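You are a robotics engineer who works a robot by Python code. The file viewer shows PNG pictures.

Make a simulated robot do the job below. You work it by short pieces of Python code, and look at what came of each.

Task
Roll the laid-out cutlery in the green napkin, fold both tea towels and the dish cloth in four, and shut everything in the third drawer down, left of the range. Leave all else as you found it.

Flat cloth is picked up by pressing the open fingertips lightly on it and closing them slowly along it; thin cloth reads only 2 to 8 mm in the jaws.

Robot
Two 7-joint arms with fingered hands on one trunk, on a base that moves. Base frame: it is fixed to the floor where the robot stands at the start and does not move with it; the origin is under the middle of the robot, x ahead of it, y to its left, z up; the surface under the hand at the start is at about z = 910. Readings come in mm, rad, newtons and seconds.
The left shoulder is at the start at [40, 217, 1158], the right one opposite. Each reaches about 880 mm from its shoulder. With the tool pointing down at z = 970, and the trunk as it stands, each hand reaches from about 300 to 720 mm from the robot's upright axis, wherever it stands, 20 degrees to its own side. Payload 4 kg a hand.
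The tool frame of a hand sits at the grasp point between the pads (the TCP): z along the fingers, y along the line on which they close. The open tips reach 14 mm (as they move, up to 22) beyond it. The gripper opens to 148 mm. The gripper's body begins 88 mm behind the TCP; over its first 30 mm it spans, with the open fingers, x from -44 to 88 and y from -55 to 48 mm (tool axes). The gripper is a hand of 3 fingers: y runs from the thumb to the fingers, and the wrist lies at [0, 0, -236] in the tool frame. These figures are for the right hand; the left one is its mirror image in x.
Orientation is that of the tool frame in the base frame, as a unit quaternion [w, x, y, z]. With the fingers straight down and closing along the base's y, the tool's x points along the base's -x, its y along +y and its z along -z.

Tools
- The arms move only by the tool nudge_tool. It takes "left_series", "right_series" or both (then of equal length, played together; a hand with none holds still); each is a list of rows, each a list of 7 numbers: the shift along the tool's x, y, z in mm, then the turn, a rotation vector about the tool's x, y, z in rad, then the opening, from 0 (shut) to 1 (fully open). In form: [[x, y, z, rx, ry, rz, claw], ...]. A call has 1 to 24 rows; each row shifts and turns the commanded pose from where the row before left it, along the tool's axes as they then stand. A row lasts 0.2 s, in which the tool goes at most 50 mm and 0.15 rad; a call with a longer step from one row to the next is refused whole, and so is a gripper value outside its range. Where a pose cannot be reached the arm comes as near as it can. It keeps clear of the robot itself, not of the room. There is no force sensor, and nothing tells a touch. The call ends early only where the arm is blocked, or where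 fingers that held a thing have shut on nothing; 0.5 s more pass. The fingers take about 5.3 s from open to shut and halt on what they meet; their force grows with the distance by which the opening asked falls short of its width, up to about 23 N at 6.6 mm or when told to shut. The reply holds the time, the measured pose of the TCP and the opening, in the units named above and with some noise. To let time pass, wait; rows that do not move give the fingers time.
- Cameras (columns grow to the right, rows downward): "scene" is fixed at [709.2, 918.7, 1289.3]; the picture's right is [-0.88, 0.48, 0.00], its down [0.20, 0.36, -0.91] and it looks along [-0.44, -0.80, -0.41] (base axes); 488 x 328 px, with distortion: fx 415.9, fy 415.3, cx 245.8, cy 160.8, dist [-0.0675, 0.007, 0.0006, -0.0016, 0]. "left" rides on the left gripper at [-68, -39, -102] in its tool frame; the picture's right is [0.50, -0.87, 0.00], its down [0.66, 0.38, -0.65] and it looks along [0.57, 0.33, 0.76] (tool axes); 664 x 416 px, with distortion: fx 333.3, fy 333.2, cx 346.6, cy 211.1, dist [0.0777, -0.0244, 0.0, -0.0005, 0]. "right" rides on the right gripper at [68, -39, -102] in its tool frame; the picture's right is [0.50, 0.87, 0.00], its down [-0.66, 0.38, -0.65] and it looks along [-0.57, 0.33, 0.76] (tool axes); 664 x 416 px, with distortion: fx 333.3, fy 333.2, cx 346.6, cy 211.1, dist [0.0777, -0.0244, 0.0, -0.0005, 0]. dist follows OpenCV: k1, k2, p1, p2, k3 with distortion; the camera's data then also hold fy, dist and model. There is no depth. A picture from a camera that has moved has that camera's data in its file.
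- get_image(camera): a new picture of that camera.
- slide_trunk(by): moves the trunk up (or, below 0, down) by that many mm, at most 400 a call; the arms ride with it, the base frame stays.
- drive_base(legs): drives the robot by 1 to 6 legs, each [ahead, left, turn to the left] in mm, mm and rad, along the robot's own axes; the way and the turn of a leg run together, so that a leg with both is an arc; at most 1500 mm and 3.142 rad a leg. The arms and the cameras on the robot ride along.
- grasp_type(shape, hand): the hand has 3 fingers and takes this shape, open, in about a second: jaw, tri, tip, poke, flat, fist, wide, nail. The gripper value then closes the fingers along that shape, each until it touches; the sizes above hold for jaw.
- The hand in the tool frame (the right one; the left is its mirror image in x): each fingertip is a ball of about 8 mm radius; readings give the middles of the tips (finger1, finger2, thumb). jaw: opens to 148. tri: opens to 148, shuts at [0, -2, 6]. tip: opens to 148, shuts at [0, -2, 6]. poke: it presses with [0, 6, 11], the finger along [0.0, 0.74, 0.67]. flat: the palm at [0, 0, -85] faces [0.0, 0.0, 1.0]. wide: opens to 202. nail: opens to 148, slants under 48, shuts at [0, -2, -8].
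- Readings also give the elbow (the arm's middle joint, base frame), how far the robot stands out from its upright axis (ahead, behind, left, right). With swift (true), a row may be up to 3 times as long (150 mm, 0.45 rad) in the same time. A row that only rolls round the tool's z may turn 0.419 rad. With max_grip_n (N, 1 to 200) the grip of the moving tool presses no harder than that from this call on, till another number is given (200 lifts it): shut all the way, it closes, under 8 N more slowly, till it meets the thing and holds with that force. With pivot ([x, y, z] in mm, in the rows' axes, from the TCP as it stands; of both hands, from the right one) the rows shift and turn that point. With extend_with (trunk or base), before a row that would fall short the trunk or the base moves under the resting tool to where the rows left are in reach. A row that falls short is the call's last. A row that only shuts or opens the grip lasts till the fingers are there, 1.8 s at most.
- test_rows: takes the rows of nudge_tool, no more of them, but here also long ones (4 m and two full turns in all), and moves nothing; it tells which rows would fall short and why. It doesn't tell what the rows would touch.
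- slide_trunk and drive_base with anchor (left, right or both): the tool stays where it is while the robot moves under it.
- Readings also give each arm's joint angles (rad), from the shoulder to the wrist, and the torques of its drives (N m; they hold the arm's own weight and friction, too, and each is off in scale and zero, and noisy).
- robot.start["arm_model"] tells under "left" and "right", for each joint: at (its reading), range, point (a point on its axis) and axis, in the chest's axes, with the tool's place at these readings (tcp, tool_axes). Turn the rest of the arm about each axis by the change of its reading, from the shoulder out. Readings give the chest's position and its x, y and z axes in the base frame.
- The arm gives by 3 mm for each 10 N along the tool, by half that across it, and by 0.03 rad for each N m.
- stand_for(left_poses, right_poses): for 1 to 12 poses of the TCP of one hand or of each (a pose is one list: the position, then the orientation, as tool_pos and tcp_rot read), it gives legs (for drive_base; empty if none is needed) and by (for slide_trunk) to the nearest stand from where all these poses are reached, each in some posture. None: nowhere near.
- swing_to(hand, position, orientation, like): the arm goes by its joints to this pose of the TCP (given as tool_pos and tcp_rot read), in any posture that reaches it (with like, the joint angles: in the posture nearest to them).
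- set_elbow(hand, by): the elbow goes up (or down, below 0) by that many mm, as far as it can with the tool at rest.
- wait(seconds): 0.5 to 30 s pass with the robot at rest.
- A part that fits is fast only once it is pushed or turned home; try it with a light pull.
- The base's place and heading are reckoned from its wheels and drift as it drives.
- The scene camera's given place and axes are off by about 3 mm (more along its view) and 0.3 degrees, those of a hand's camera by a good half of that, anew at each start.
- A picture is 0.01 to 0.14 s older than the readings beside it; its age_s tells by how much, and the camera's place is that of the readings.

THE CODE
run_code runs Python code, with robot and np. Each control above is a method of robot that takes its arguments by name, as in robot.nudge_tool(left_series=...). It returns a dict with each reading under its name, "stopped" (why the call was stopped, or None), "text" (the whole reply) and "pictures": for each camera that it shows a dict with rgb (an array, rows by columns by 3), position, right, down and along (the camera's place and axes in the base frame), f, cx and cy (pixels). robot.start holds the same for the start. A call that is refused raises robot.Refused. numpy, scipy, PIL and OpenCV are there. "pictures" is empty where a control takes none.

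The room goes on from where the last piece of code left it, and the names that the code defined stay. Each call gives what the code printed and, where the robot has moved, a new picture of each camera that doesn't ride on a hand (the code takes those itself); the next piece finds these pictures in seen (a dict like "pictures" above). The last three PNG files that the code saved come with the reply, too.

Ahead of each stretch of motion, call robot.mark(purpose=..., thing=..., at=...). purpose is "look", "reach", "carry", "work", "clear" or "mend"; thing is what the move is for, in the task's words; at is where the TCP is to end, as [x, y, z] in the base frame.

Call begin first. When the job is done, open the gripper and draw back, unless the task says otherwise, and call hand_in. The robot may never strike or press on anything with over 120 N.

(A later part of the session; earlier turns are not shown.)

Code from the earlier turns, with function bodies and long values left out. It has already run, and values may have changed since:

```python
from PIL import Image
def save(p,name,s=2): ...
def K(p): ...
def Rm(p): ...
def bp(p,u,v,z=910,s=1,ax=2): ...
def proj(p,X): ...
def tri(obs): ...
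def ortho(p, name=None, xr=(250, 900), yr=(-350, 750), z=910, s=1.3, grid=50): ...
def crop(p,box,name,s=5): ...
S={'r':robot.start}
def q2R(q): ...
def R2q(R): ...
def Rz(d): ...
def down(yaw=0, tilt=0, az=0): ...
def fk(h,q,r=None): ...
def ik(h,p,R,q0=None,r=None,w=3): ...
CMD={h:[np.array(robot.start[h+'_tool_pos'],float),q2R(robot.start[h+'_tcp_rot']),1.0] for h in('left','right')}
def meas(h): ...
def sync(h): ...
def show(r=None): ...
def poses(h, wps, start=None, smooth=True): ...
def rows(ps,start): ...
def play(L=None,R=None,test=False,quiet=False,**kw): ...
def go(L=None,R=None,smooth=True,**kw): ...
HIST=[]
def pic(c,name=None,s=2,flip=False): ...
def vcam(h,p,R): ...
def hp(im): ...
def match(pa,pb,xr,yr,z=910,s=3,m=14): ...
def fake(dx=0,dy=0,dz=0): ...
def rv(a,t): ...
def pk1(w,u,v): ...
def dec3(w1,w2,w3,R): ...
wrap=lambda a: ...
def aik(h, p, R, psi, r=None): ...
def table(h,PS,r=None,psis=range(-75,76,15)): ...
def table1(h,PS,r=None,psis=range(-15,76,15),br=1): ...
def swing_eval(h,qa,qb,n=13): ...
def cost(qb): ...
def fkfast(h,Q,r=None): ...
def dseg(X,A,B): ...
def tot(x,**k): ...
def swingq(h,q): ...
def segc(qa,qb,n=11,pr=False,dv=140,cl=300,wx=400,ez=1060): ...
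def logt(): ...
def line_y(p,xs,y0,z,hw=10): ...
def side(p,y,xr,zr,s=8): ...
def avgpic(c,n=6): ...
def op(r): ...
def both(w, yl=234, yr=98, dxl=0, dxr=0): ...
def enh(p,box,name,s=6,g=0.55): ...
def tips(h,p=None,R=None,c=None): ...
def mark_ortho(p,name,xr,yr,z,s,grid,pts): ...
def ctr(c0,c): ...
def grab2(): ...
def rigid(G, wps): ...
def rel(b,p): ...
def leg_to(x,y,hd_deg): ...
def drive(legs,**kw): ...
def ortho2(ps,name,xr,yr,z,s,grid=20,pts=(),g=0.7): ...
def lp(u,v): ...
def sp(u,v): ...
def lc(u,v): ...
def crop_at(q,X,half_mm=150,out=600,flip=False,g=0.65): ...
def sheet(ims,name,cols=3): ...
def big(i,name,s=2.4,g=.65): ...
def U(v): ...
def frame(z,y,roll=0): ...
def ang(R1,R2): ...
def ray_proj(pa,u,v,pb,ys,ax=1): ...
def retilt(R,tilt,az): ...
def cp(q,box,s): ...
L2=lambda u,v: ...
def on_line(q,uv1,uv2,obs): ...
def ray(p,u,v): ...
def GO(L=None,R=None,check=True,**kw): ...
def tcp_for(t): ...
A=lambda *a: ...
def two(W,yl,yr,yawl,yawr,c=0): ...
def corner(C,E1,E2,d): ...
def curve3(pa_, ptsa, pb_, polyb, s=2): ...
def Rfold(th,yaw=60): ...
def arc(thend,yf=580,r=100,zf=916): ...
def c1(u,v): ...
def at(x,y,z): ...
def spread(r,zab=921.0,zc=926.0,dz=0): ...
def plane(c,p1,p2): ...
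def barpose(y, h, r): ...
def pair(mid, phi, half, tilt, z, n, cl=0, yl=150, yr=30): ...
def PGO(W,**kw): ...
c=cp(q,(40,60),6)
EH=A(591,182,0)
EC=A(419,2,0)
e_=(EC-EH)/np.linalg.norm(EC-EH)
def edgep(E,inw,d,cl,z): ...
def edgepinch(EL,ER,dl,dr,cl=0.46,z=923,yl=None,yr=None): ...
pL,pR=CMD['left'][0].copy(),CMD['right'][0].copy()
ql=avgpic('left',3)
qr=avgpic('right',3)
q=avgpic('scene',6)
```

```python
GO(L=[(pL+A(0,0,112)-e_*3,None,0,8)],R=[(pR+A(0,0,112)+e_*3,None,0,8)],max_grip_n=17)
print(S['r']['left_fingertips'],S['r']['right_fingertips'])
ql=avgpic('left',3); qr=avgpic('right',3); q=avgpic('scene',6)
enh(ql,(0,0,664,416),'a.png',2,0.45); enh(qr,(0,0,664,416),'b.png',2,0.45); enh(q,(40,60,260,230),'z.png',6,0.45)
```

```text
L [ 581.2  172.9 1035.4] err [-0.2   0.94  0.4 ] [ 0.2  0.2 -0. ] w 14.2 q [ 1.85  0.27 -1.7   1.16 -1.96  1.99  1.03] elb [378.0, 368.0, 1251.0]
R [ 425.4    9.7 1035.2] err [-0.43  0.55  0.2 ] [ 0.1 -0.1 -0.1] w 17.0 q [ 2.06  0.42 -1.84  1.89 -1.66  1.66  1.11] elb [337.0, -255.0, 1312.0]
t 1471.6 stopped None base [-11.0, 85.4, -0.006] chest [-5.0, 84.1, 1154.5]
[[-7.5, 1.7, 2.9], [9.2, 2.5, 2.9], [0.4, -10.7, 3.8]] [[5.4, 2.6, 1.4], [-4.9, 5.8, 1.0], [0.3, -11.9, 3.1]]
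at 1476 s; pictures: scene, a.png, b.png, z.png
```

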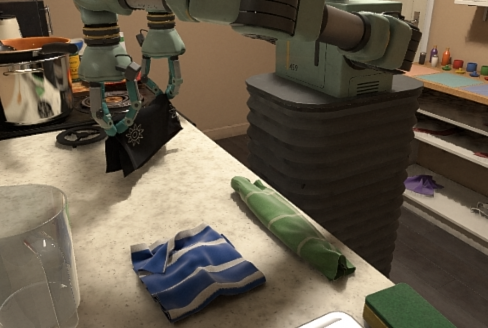

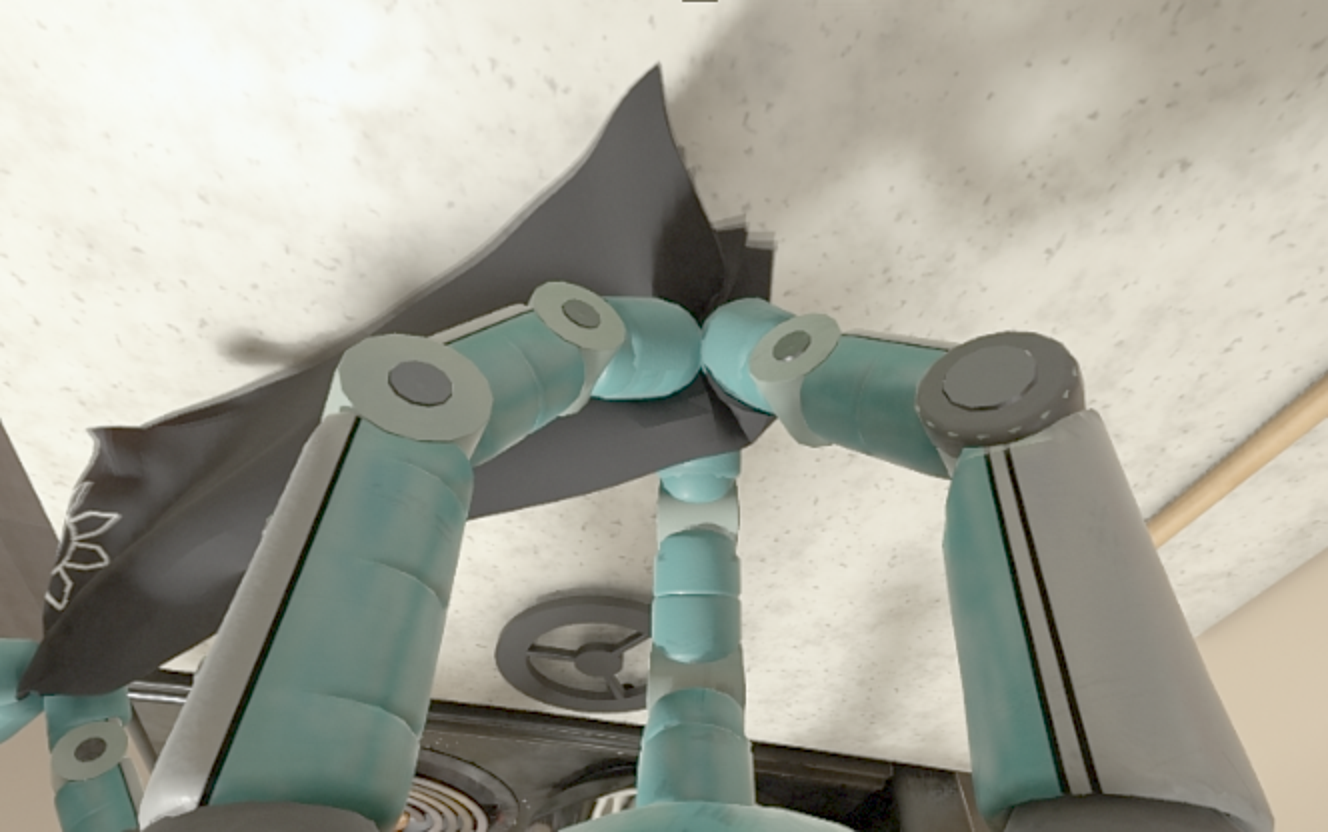

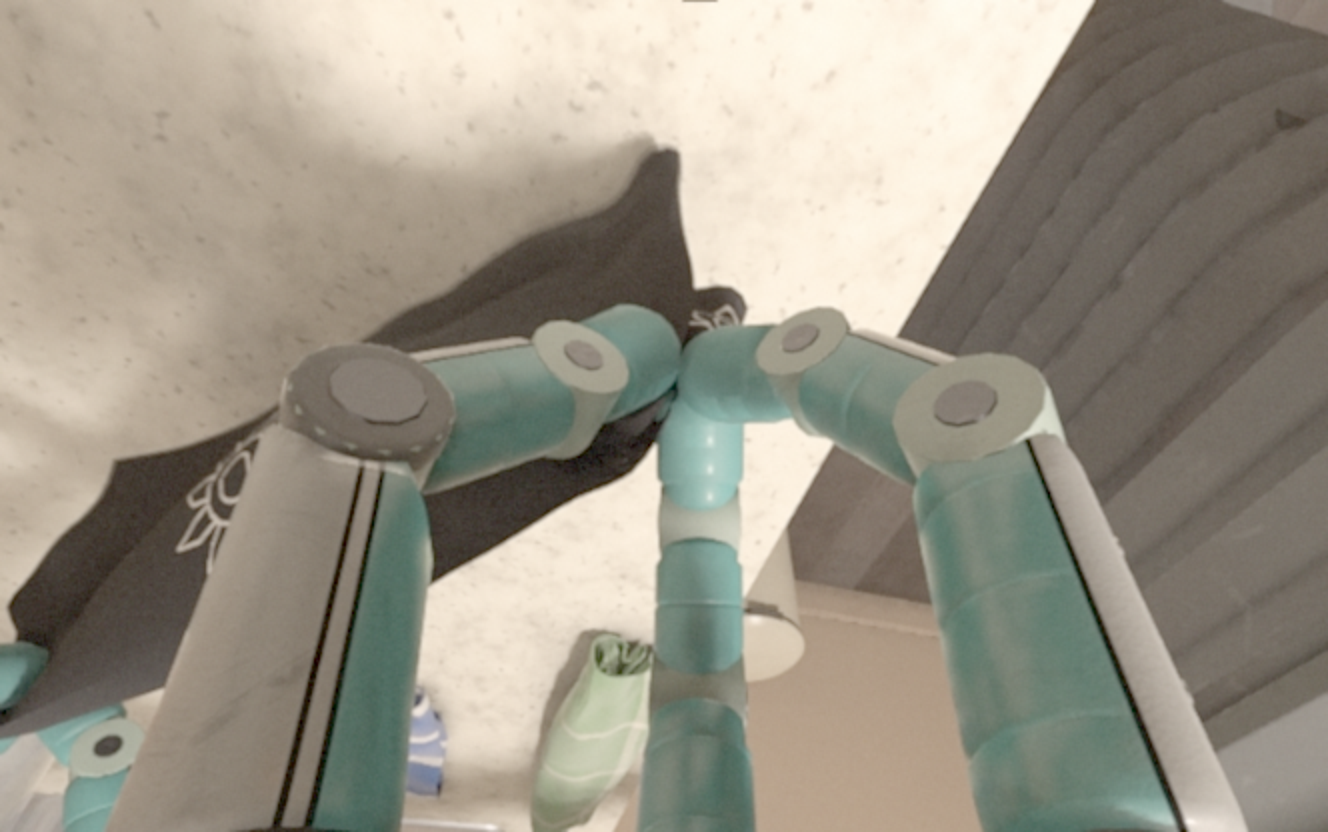

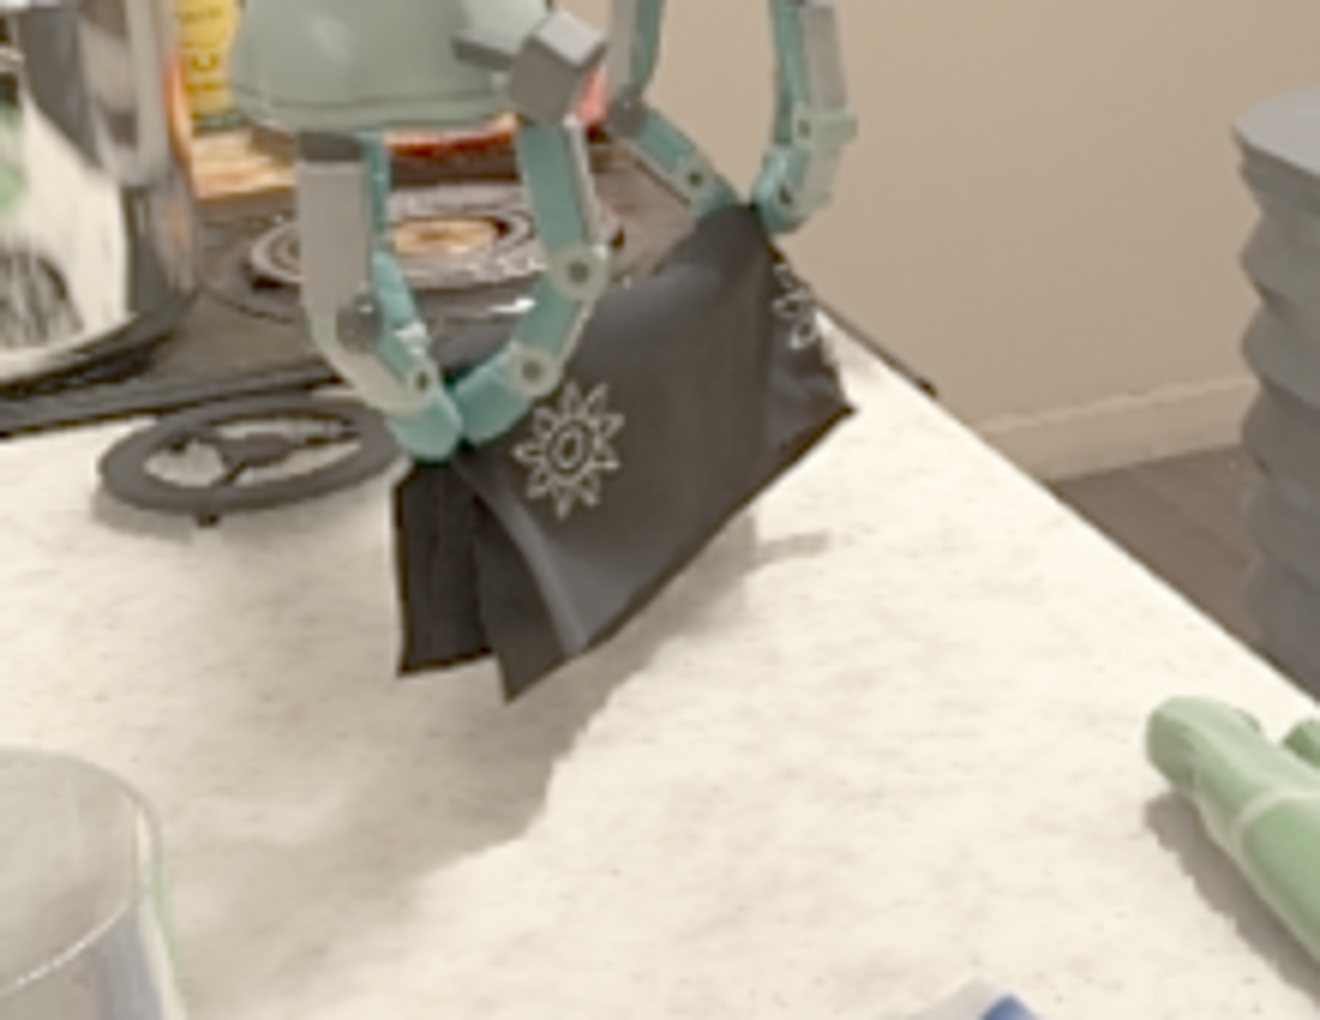

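```python
for u,v in [(1093,0),(1000,150),(900,335),(790,520)]: print('edge',bp(qr,u,v,912,2).round(1))
half=np.linalg.norm(CMD['left'][0]-CMD['right'][0])/2; print(half)
robot.mark(purpose='carry',thing='black tea towel',at=[445,33,1050])
W=[pair((590,88),-22,half,14,1050,6,0,181,121),pair((682,85),0,half,30,1050,6,0,181,121)]
PGO(W,max_grip_n=17)
drive([leg_to(-250,-74,0)])
CMD['left'][2]=CMD['right'][2]=0
ql=avgpic('left',2); qr=avgpic('right',2); q=avgpic('scene',4)
enh(ql,(0,0,664,416),'a.png',2,0.6); enh(qr,(0,0,664,416),'b.png',2,0.6); enh(q,(60,0,280,170),'z.png',6,0.45)
```

```text
edge [328.4 -59.9 912. ]
edge [329.7 -17.8 912. ]
edge [326.6  55.  912. ]
edge [327.4 171.8 912. ]
112.59293055676345
L [ 682.1  198.4 1050.3] err [0.1  0.81 0.3 ] [-0.  -0.3  0.2] w 13.4 q [ 1.75  0.38 -1.55  1.32 -2.37  1.67  2.06] elb [376.0, 405.0, 1219.0]
R [ 682.4  -24.5 1050.8] err [0.4  3.09 0.8 ] [-0.9 -0.6 -0.1] w 15.1 q [ 1.98  0.31 -1.99  1.32 -1.96  1.31  0.12] elb [360.0, -219.0, 1287.0]
t 1480.0 stopped None base [-11.0, 85.5, -0.006] chest [-4.7, 85.5, 1154.5]
L [ 443.4   44.9 1049.7] err [0. 0. 0.] [0. 0. 0.] w 13.4 q [ 1.75  0.38 -1.55  1.32 -2.37  1.67  2.06] elb [134.0, 250.0, 1219.0]
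R [ 445.2 -179.4 1049.5] err [0. 0. 0.] [0. 0. 0.] w 15.1 q [ 1.98  0.32 -1.98  1.31 -1.94  1.31  0.11] elb [123.0, -377.0, 1285.0]
t 1483.0 stopped None base [-248.2, -79.2, 0.006] chest [-242.2, -73.7, 1154.5]
at 1486 s; pictures: scene, a.png, b.png, z.png
```

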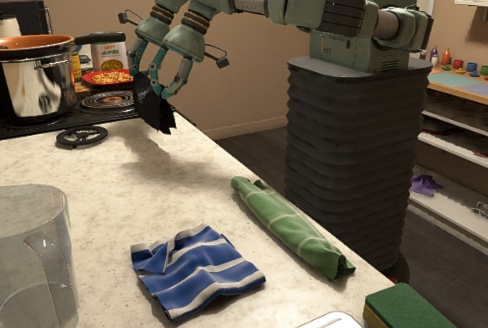

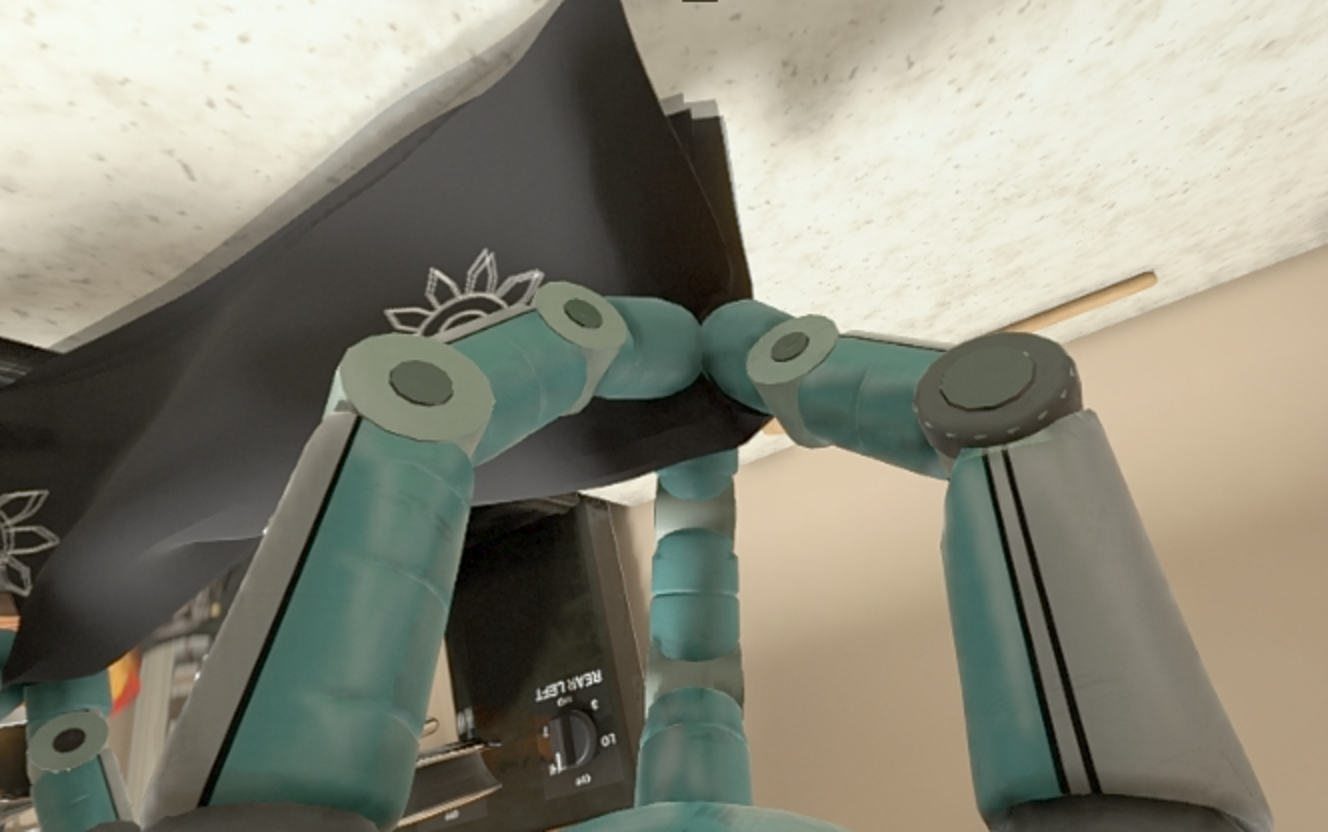

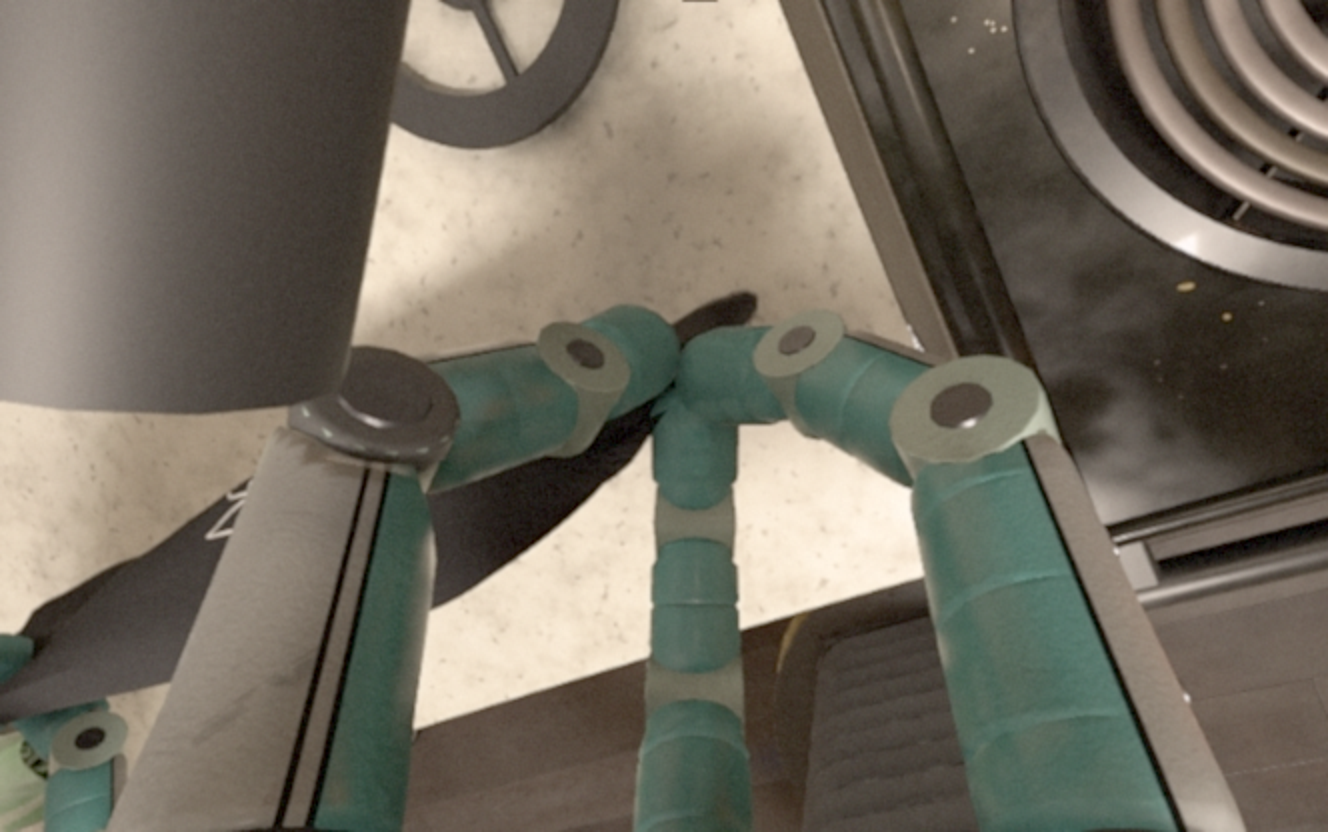

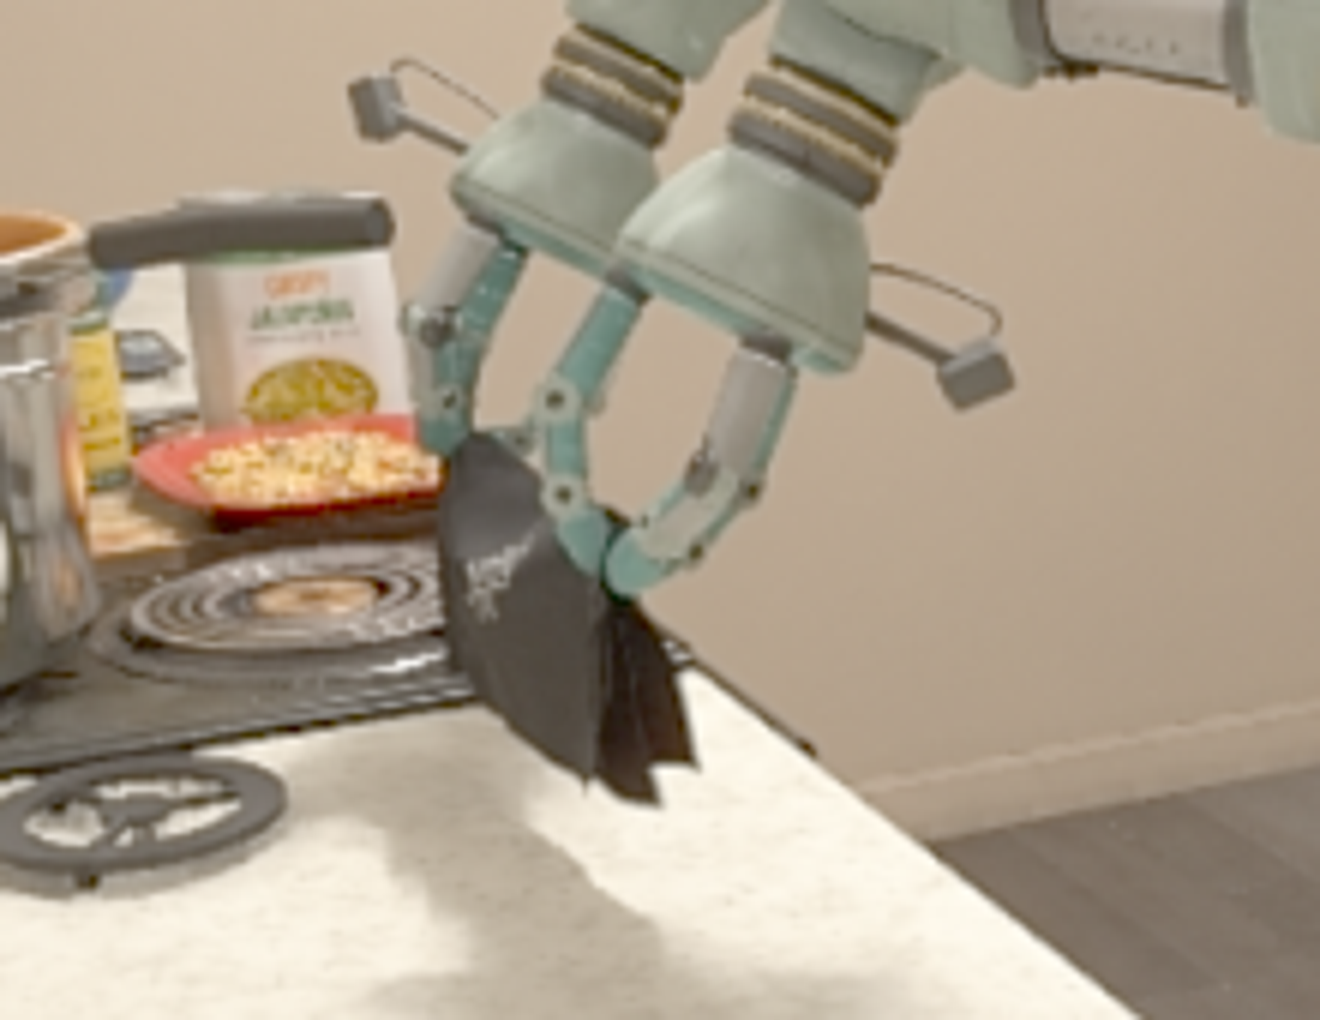

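```python
sc=[i for i,(cam,h) in enumerate(HIST) if cam=='scene']
print(sc[:5],sc[-8:])
old=HIST[sc[0]][1]
q=avgpic('scene',6)
def side(ps,box,name,s,g=0.7):
    ims=[]
    for p_ in ps:
        a_=np.asarray(p_['rgb']).astype(float)[box[1]:box[3],box[0]:box[2]]/255
        ims.append(np.asarray(Image.fromarray((a_**g*255).clip(0,255).astype(np.uint8)).resize(((box[2]-box[0])*s,(box[3]-box[1])*s),Image.BICUBIC)))
    Image.fromarray(np.vstack(ims)).save(name)
side([HIST[sc[3]][1],q],(0,10,170,140),'z.png',6)
for i in sc[:5]: print(i,HIST[i][1]['rgb'].shape)
```

```text
[3, 7, 9, 12, 14] [767, 768, 771, 774, 777, 780, 783, 786]
3 (328, 488, 3)
7 (328, 488, 3)
9 (328, 488, 3)
12 (328, 488, 3)
14 (328, 488, 3)
at 1491 s; pictures: z.png
```

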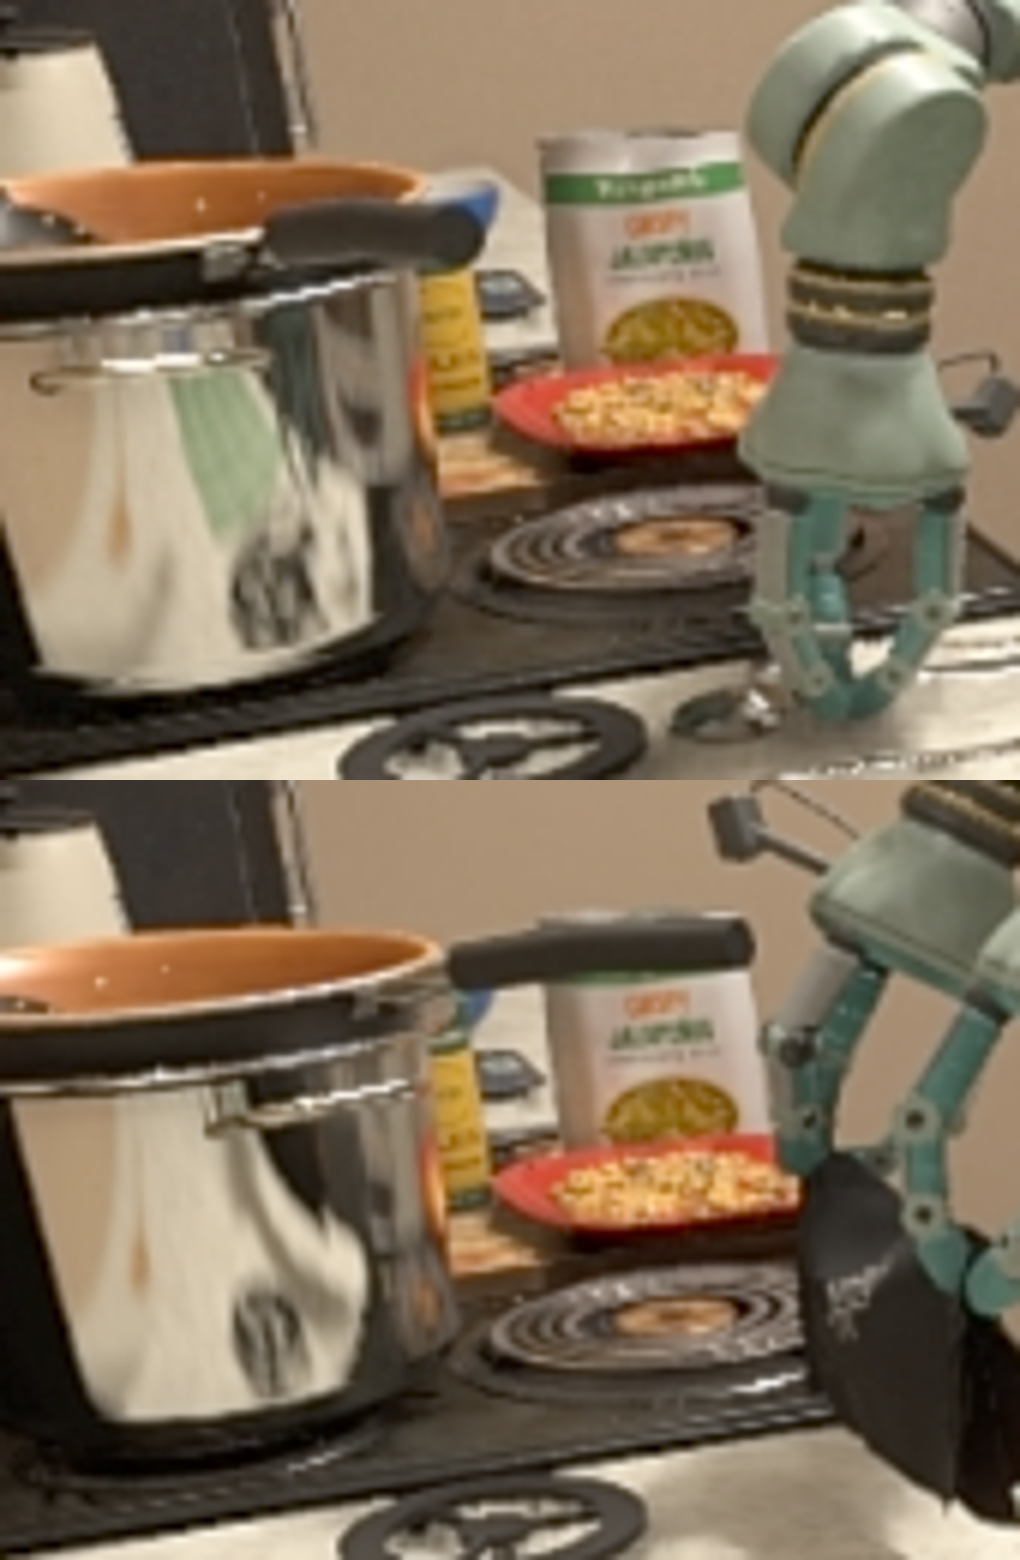

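```python
qr=avgpic('right',3)
c=cp(q,(0,10),6)
print('right cam at',np.round(qr['position']), 'scene sees it at',proj(q,qr['position']))
print('handle end now',tri([c(745,945-780),(qr,150,405,2)]))
for z in (1120,1140,1160): print(z,bp(*c(745,945-780)[:3],z).round(0),bp(*c(450,965-780)[:3],z).round(0))
o_=HIST[sc[3]][1]; co=cp(o_,(0,10),6)
for z in (1120,1140,1160): print('old',z,bp(*co(450,235)[:3],z).round(0),bp(*co(268,235)[:3],z).round(0))
cand=[]
for i,(cam,h) in enumerate(HIST[:784]):
    if cam=='scene': continue
    uv=proj(h,[[640,-60,1140],[720,-350,1110],[720,-350,930]])
    if ((uv[:,0]>0)&(uv[:,0]<664)&(uv[:,1]>0)&(uv[:,1]<416)).sum()>=2: cand.append((i,cam,np.round(h['position']).tolist(),uv.round(0).tolist()))
for c_ in cand: print(c_)
```

```text
right cam at [ 452. -217. 1173.] scene sees it at [[120.53  23.59]]
handle end now (array([ 459.05, -178.14, 1143.64]), [2.2, 2.2])
1120 [ 416. -356. 1120.] [ 553. -369. 1120.]
1140 [ 451. -205. 1140.] [ 572. -217. 1140.]
1160 [ 485.  -54. 1160.] [ 590.  -64. 1160.]
old 1120 [ 575. -214. 1120.] [ 643. -260. 1120.]
old 1140 [ 591.  -80. 1140.] [ 651. -121. 1140.]
old 1160 [ 607.   54. 1160.] [ 659.   19. 1160.]
(188, 'left', [501.0, 518.0, 1066.0], [[272.0, 312.0], [285.0, 287.0], [309.0, 221.0]])
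(190, 'left', [501.0, 518.0, 1066.0], [[272.0, 312.0], [285.0, 287.0], [309.0, 221.0]])
(192, 'left', [500.0, 518.0, 1066.0], [[272.0, 312.0], [285.0, 287.0], [309.0, 222.0]])
(194, 'left', [448.0, 357.0, 1026.0], [[386.0, 241.0], [347.0, 210.0], [312.0, 137.0]])
(196, 'left', [477.0, 304.0, 987.0], [[401.0, 282.0], [353.0, 231.0], [315.0, 153.0]])
(198, 'left', [414.0, 289.0, 1033.0], [[501.0, 311.0], [434.0, 271.0], [405.0, 188.0]])
(200, 'left', [414.0, 289.0, 1033.0], [[501.0, 311.0], [434.0, 271.0], [405.0, 188.0]])
(203, 'left', [464.0, 415.0, 1058.0], [[396.0, 151.0], [374.0, 124.0], [343.0, 44.0]])
(204, 'left', [464.0, 415.0, 1058.0], [[396.0, 151.0], [374.0, 124.0], [343.0, 44.0]])
(207, 'left', [489.0, 448.0, 1031.0], [[420.0, 195.0], [404.0, 161.0], [378.0, 88.0]])
(209, 'left', [489.0, 448.0, 1031.0], [[420.0, 195.0], [404.0, 161.0], [378.0, 88.0]])
(210, 'right', [509.0, 225.0, 1286.0], [[375.0, 361.0], [348.0, 433.0], [348.0, 325.0]])
(212, 'left', [489.0, 448.0, 1031.0], [[420.0, 195.0], [404.0, 161.0], [378.0, 88.0]])
(213, 'right', [509.0, 225.0, 1286.0], [[375.0, 361.0], [348.0, 433.0], [348.0, 325.0]])
(215, 'left', [382.0, 346.0, 1098.0], [[380.0, 63.0], [383.0, 2.0], [475.0, -70.0]])
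(216, 'left', [382.0, 346.0, 1098.0], [[380.0, 63.0], [383.0, 2.0], [475.0, -70.0]])
(217, 'left', [400.0, 286.0, 1097.0], [[384.0, 80.0], [385.0, 8.0], [486.0, -70.0]])
(218, 'left', [400.0, 286.0, 1096.0], [[383.0, 80.0], [385.0, 9.0], [486.0, -69.0]])
(222, 'right', [534.0, 229.0, 1287.0], [[464.0, 350.0], [468.0, 428.0], [441.0, 318.0]])
(223, 'left', [362.0, 310.0, 1126.0], [[345.0, 164.0], [328.0, 112.0], [396.0, 56.0]])
(225, 'right', [516.0, 163.0, 1236.0], [[540.0, 378.0], [508.0, 457.0], [467.0, 323.0]])
(226, 'left', [340.0, 541.0, 1024.0], [[203.0, 203.0], [209.0, 166.0], [260.0, 121.0]])
(231, 'left', [340.0, 541.0, 1024.0], [[203.0, 203.0], [209.0, 166.0], [260.0, 121.0]])
(234, 'left', [340.0, 541.0, 1024.0], [[203.0, 203.0], [209.0, 166.0], [260.0, 121.0]])
(239, 'left', [329.0, 608.0, 1001.0], [[191.0, 200.0], [200.0, 166.0], [248.0, 123.0]])
(242, 'left', [329.0, 608.0, 1001.0], [[191.0, 200.0], [200.0, 166.0], [248.0, 123.0]])
(247, 'left', [324.0, 637.0, 1003.0], [[191.0, 195.0], [200.0, 164.0], [247.0, 122.0]])
(250, 'left', [320.0, 655.0, 1012.0], [[194.0, 190.0], [202.0, 160.0], [247.0, 119.0]])
(253, 'left', [317.0, 676.0, 1021.0], [[196.0, 184.0], [204.0, 156.0], [248.0, 116.0]])
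(258, 'left', [317.0, 676.0, 1021.0], [[196.0, 184.0], [204.0, 156.0], [248.0, 116.0]])
(263, 'left', [452.0, 369.0, 1027.0], [[169.0, 208.0], [190.0, 159.0], [255.0, 101.0]])
(272, 'left', [397.0, 356.0, 1053.0], [[220.0, 222.0], [221.0, 170.0], [282.0, 114.0]])
(279, 'left', [367.0, 384.0, 1014.0], [[209.0, 243.0], [214.0, 186.0], [273.0, 132.0]])
(282, 'left', [352.0, 413.0, 1010.0], [[210.0, 240.0], [215.0, 186.0], [271.0, 135.0]])
(285, 'left', [319.0, 329.0, 1021.0], [[204.0, 359.0], [193.0, 282.0], [254.0, 218.0]])
(292, 'left', [340.0, 284.0, 1135.0], [[220.0, 367.0], [170.0, 315.0], [230.0, 237.0]])
(293, 'left', [340.0, 284.0, 1135.0], [[220.0, 367.0], [170.0, 315.0], [230.0, 237.0]])
(307, 'left', [486.0, 368.0, 1014.0], [[43.0, 387.0], [100.0, 318.0], [185.0, 242.0]])
(309, 'left', [486.0, 368.0, 1014.0], [[43.0, 387.0], [100.0, 318.0], [185.0, 242.0]])
(311, 'left', [476.0, 368.0, 1057.0], [[151.0, 295.0], [180.0, 254.0], [253.0, 198.0]])
(313, 'left', [476.0, 368.0, 1057.0], [[151.0, 295.0], [180.0, 254.0], [253.0, 198.0]])
(316, 'left', [476.0, 369.0, 1057.0], [[151.0, 295.0], [180.0, 253.0], [252.0, 198.0]])
(317, 'left', [476.0, 369.0, 1057.0], [[151.0, 295.0], [180.0, 254.0], [252.0, 198.0]])
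(319, 'left', [476.0, 369.0, 1057.0], [[151.0, 295.0], [180.0, 253.0], [252.0, 198.0]])
(322, 'left', [476.0, 369.0, 1057.0], [[151.0, 295.0], [180.0, 253.0], [252.0, 198.0]])
(324, 'left', [476.0, 369.0, 1057.0], [[151.0, 295.0], [180.0, 253.0], [252.0, 198.0]])
(326, 'left', [476.0, 369.0, 1057.0], [[151.0, 295.0], [180.0, 253.0], [252.0, 198.0]])
(328, 'left', [476.0, 369.0, 1057.0], [[151.0, 295.0], [180.0, 253.0], [252.0, 198.0]])
(330, 'left', [476.0, 369.0, 1057.0], [[151.0, 295.0], [180.0, 253.0], [253.0, 198.0]])
(332, 'left', [476.0, 369.0, 1057.0], [[151.0, 295.0], [180.0, 254.0], [252.0, 198.0]])
(334, 'left', [476.0, 368.0, 1057.0], [[151.0, 295.0], [180.0, 254.0], [252.0, 198.0]])
(338, 'left', [360.0, 373.0, 1035.0], [[130.0, 466.0], [88.0, 404.0], [127.0, 296.0]])
(344, 'left', [455.0, 376.0, 1076.0], [[89.0, 395.0], [90.0, 344.0], [149.0, 249.0]])
(347, 'left', [402.0, 364.0, 1040.0], [[162.0, 444.0], [147.0, 376.0], [194.0, 280.0]])
(416, 'left', [524.0, 414.0, 1254.0], [[253.0, 411.0], [263.0, 431.0], [240.0, 343.0]])
(701, 'left', [538.0, 640.0, 1038.0], [[379.0, 329.0], [392.0, 302.0], [390.0, 240.0]])
(704, 'left', [534.0, 712.0, 964.0], [[375.0, 282.0], [388.0, 252.0], [388.0, 196.0]])
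(713, 'left', [569.0, 759.0, 1073.0], [[618.0, 418.0], [631.0, 387.0], [586.0, 309.0]])
(714, 'left', [606.0, 858.0, 984.0], [[624.0, 117.0], [625.0, 76.0], [570.0, 34.0]])
(716, 'left', [610.0, 856.0, 924.0], [[557.0, 55.0], [552.0, 9.0], [499.0, -31.0]])
(718, 'left', [610.0, 832.0, 898.0], [[559.0, 56.0], [550.0, 7.0], [497.0, -35.0]])
(719, 'left', [611.0, 791.0, 915.0], [[557.0, 54.0], [549.0, 3.0], [494.0, -40.0]])
(723, 'left', [611.0, 791.0, 915.0], [[557.0, 54.0], [549.0, 3.0], [494.0, -40.0]])
(766, 'right', [169.0, -685.0, 1233.0], [[324.0, 415.0], [200.0, 331.0], [251.0, 244.0]])
at 1496 s; pictures: none, as the robot has not moved
```

```python
for u,v in [(415,730),(645,660),(745,628),(920,578)]: print('edge',bp(qr,u,v,912,2).round(1))
robot.mark(purpose='carry',thing='black tea towel',at=[315,48,922])
pr_=lambda x,z,t,n,y=-64,cl=0: pair((x,y),0,half,t,z,n,cl,181,121)
W=[pr_(412,1050,36,4,-67),pr_(410,1036,50,3),pr_(436,1026,52,3)]
for w in W: print((w[1][0]+w[1][1]@A(68,-39,-102)).round(0))
PGO(W,max_grip_n=17)
ql=avgpic('left',2); qr=avgpic('right',2); q=avgpic('scene',4)
enh(ql,(0,0,664,416),'a.png',2,0.6); enh(qr,(0,0,664,416),'b.png',2,0.6); enh(q,(60,0,280,170),'z.png',6,0.45)
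```

```text
edge [326.7  77.7 912. ]
edge [326.5 -60.7 912. ]
edge [ 327.5 -112.2  912. ]
edge [ 327.4 -189.5  912. ]
[ 407. -218. 1173.]
[ 376. -215. 1154.]
[ 398. -215. 1143.]
L [ 434.8   49.5 1026.6] err [-1.2   0.91  0.6 ] [-0.2 -0.1  0.1] w 13.4 q [ 1.63  0.52 -1.59  1.75 -2.86  1.55  2.49] elb [120.0, 300.0, 1174.0]
R [ 435.4 -177.2 1025.8] err [-0.6  -0.61 -0.2 ] [ 0.1 -0.2 -0.1] w 14.2 q [ 1.94  0.41 -2.06  1.74 -2.63  1.24  0.78] elb [120.0, -410.0, 1267.0]
t 1499.6 stopped None base [-248.1, -79.1, 0.006] chest [-243.1, -73.9, 1154.5]
at 1502 s; pictures: scene, a.png, b.png, z.png
```

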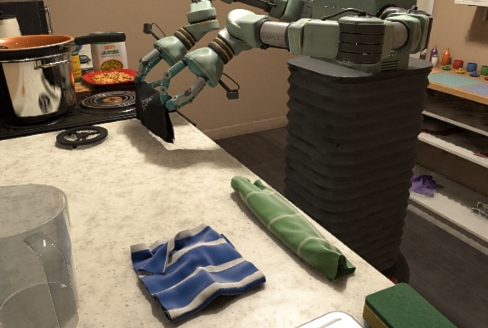

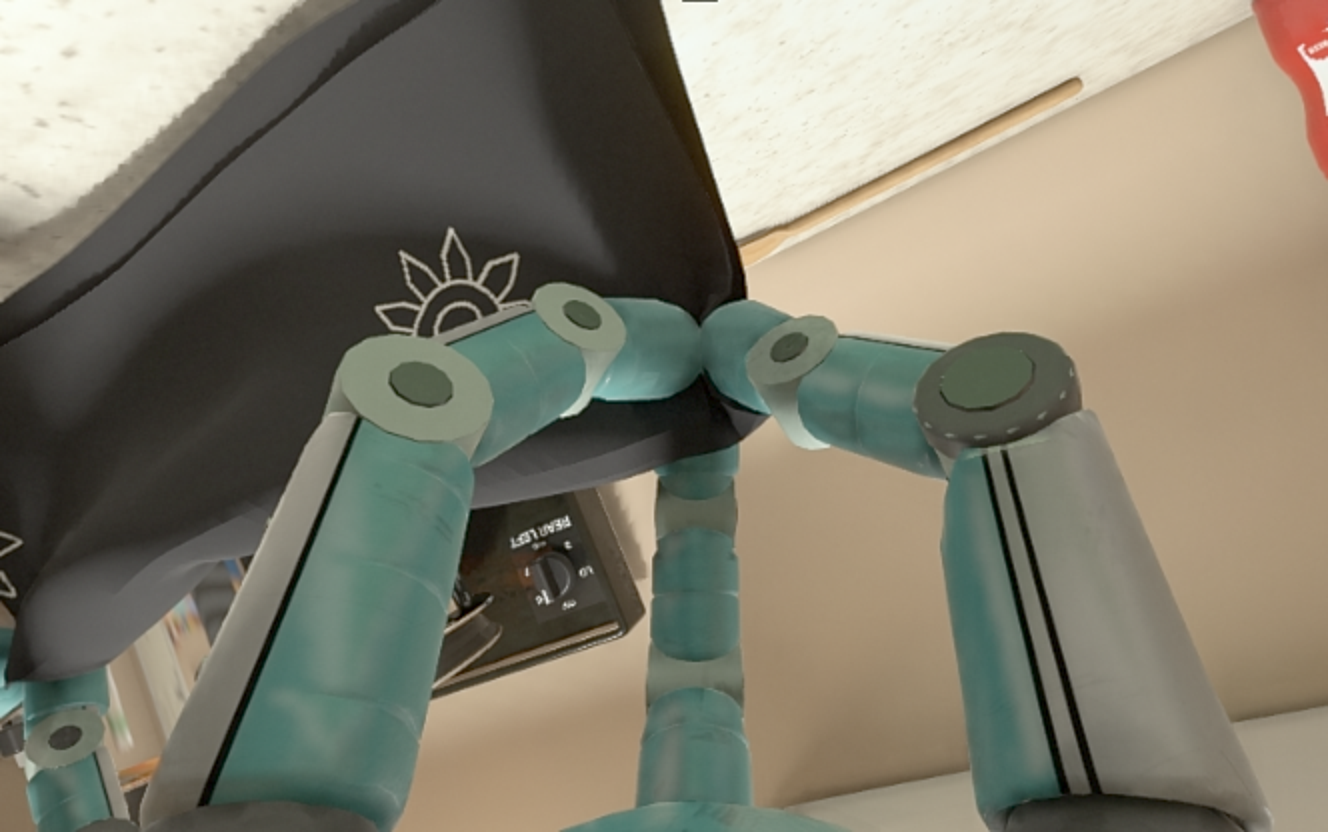

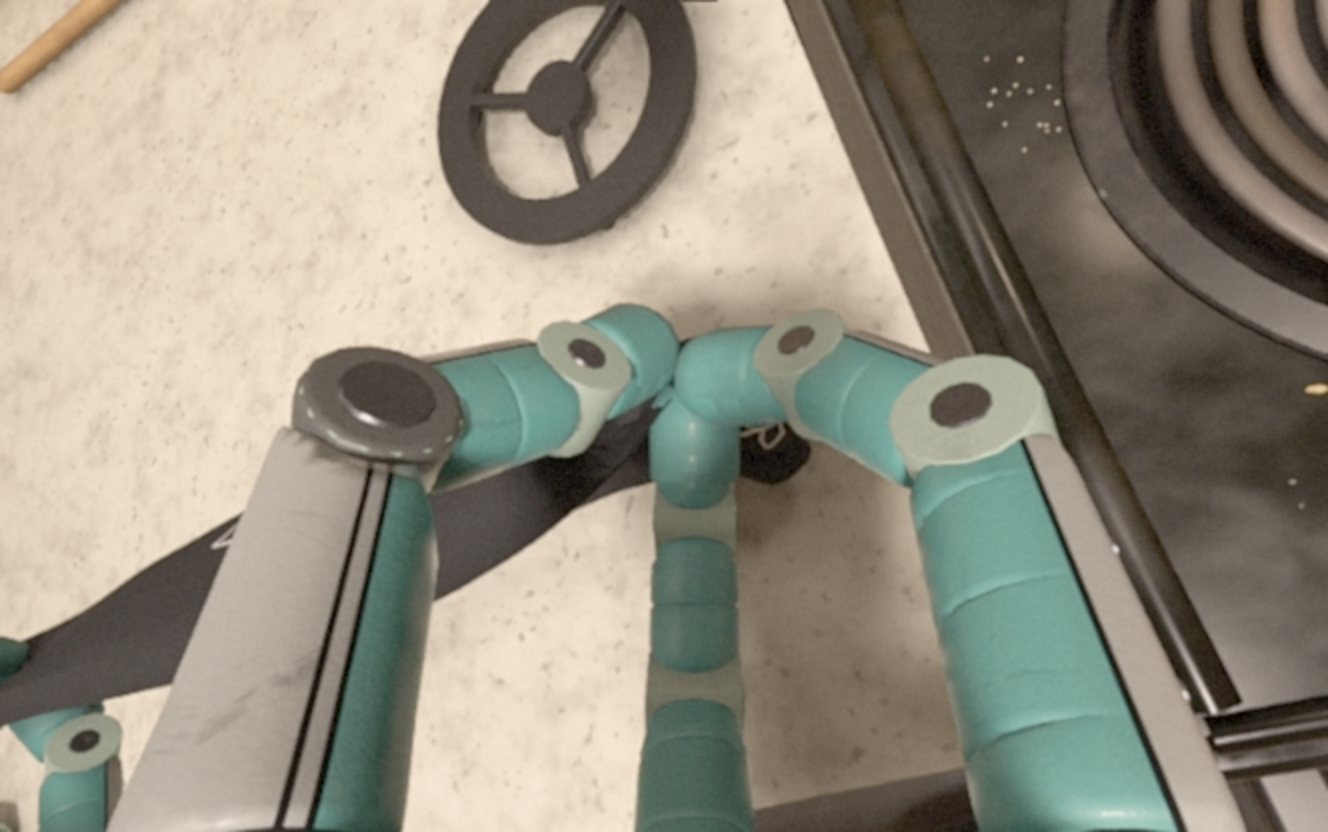

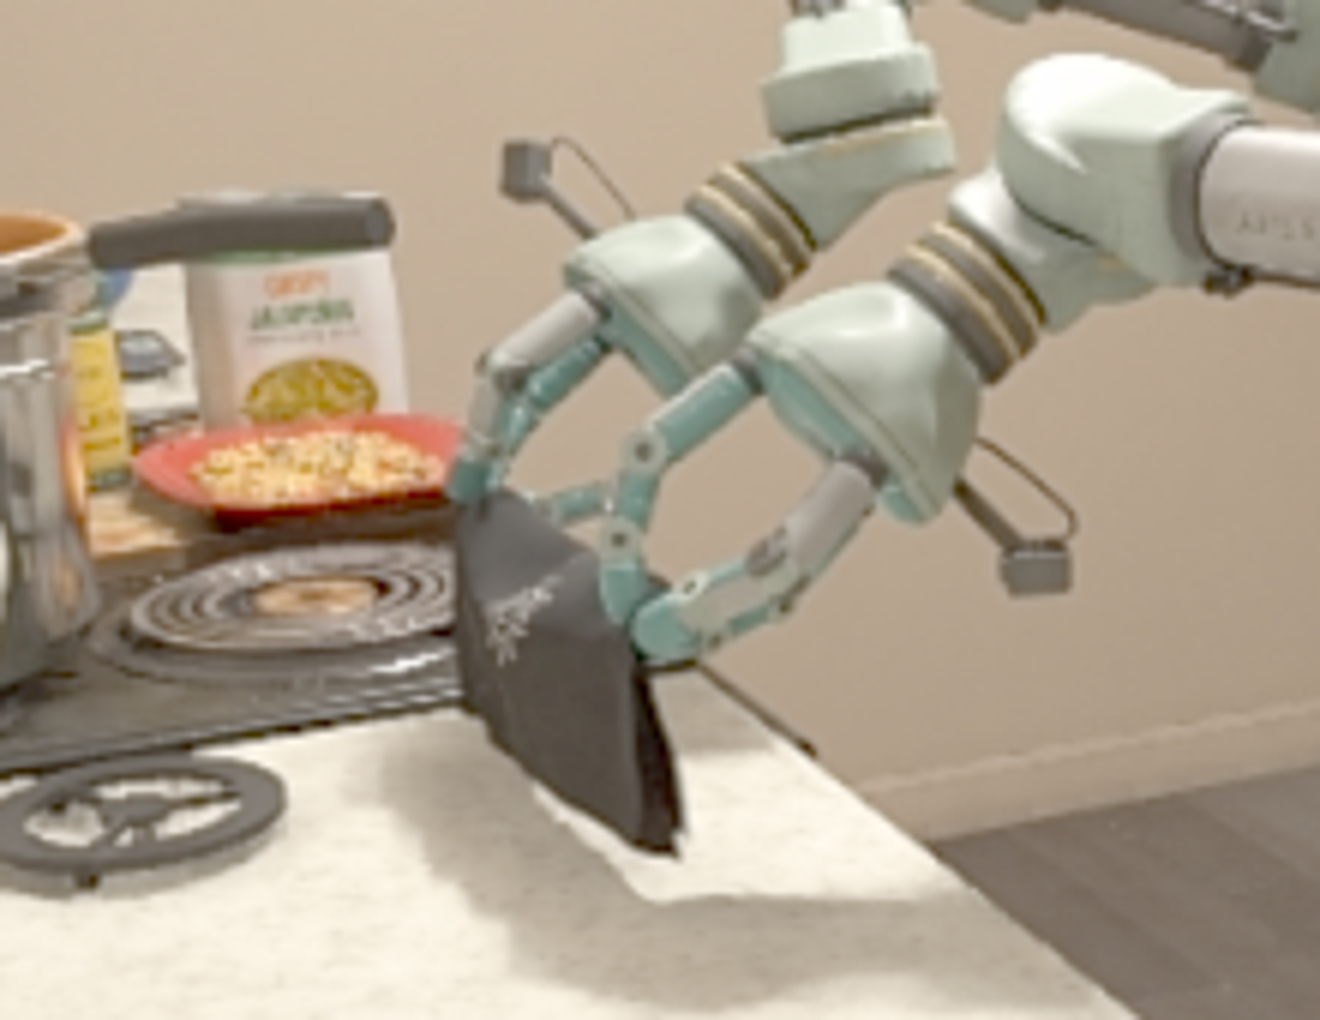

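```python
W=[pr_(426,1010,52,2),pr_(404,985,52,3),pr_(373,958,52,3),pr_(340,937,52,3),pr_(314,924,52,3)]
PGO(W,max_grip_n=17)
ql=avgpic('left',2); qr=avgpic('right',2); q=avgpic('scene',4)
enh(ql,(0,0,664,416),'a.png',2,0.5); enh(qr,(0,0,664,416),'b.png',2,0.5); enh(q,(100,60,260,180),'z.png',8,0.45)
```

```text
left rows 14 max step 14.2 0.0
right rows 14 max step 14.2 0.0
left hand would fall short: row 8, 9, 10, 12, 14 (row 8: joint 5, 7 at its end (1 is at the shoulder); short by 9.0 mm and 0.017 rad; another posture of the arm reaches the last pose; with extend_with the robot looks for a place from which the rows are in reach)
right hand would fall short: row 10, 12, 14 (row 10: joint 3, 5 at its end (1 is at the shoulder); short by 5.0 mm and 0.0 rad; another posture of the arm reaches the last pose; with extend_with the robot looks for a place from which the rows are in reach)
left fingertips at the last pose, as now bent (base frame): [[310.0, 46.0, 917.0], [321.0, 46.0, 929.0], [316.0, 60.0, 922.0]]
right fingertips at the last pose, as now bent (base frame): [[313.0, -182.0, 924.0], [310.0, -174.0, 918.0], [323.0, -171.0, 930.0]]

Traceback (most recent call last):
  File "code450", line 2, in <module>
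    PGO(W,max_grip_n=17)
    ~~~^^^^^^^^^^^^^^^^^
  File "code440", line 5, in PGO
    def PGO(W,**kw): return GO(L=[w[0] for w in W],R=[w[1] for w in W],**kw)
                            ~~^^^^^^^^^^^^^^^^^^^^^^^^^^^^^^^^^^^^^^^^^^^^^^
  File "code255", line 12, in GO
    print(buf.getvalue()); raise RuntimeError('not in reach')
                           ^^^^^^^^^^^^^^^^^^^^^^^^^^^^^^^^^^
RuntimeError: not in reach
at 1506 s; pictures: scene
```

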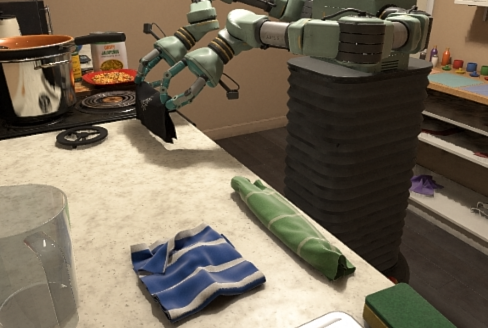

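```python
for te in (42,38,34,30):
    W=[pr_(426,1010,50,2),pr_(404,985,te+6,3),pr_(373,958,te+3,3),pr_(340,937,te+1,3),pr_(312,925,te,3)]
    rt=go(L=[w[0] for w in W],R=[w[1] for w in W],test=True)
    if 'every row' in rt['text']: break
print(te)
PGO(W,max_grip_n=17)
ql=avgpic('left',2); qr=avgpic('right',2); q=avgpic('scene',4)
enh(ql,(0,0,664,416),'a.png',2,0.5); enh(qr,(0,0,664,416),'b.png',2,0.5); enh(q,(100,60,260,180),'z.png',8,0.45)
```

```text
left rows 14 max step 14.2 0.017
right rows 14 max step 14.2 0.017
every row is in reach
left fingertips at the last pose, as now bent (base frame): [[308.0, 46.0, 919.0], [319.0, 46.0, 928.0], [313.0, 59.0, 923.0]]
right fingertips at the last pose, as now bent (base frame): [[311.0, -182.0, 924.0], [307.0, -174.0, 920.0], [322.0, -171.0, 929.0]]
42
L [311.2  50.3 925.3] err [-0.8   1.71  0.3 ] [-0.3  0.   0.1] w 12.2 q [ 1.69  0.56 -1.92  2.12 -2.87  1.6   2.87] elb [112.0, 316.0, 1184.0]
R [ 311.2 -177.2  924.8] err [-0.8  -0.61 -0.2 ] [-0.3 -0.2 -0.1] w 14.2 q [ 1.87  0.43 -2.16  2.11 -2.77  1.43  1.01] elb [125.0, -418.0, 1242.0]
t 1514.0 stopped None base [-248.1, -79.1, 0.006] chest [-243.8, -73.8, 1154.5]
at 1517 s; pictures: scene, a.png, b.png, z.png
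```

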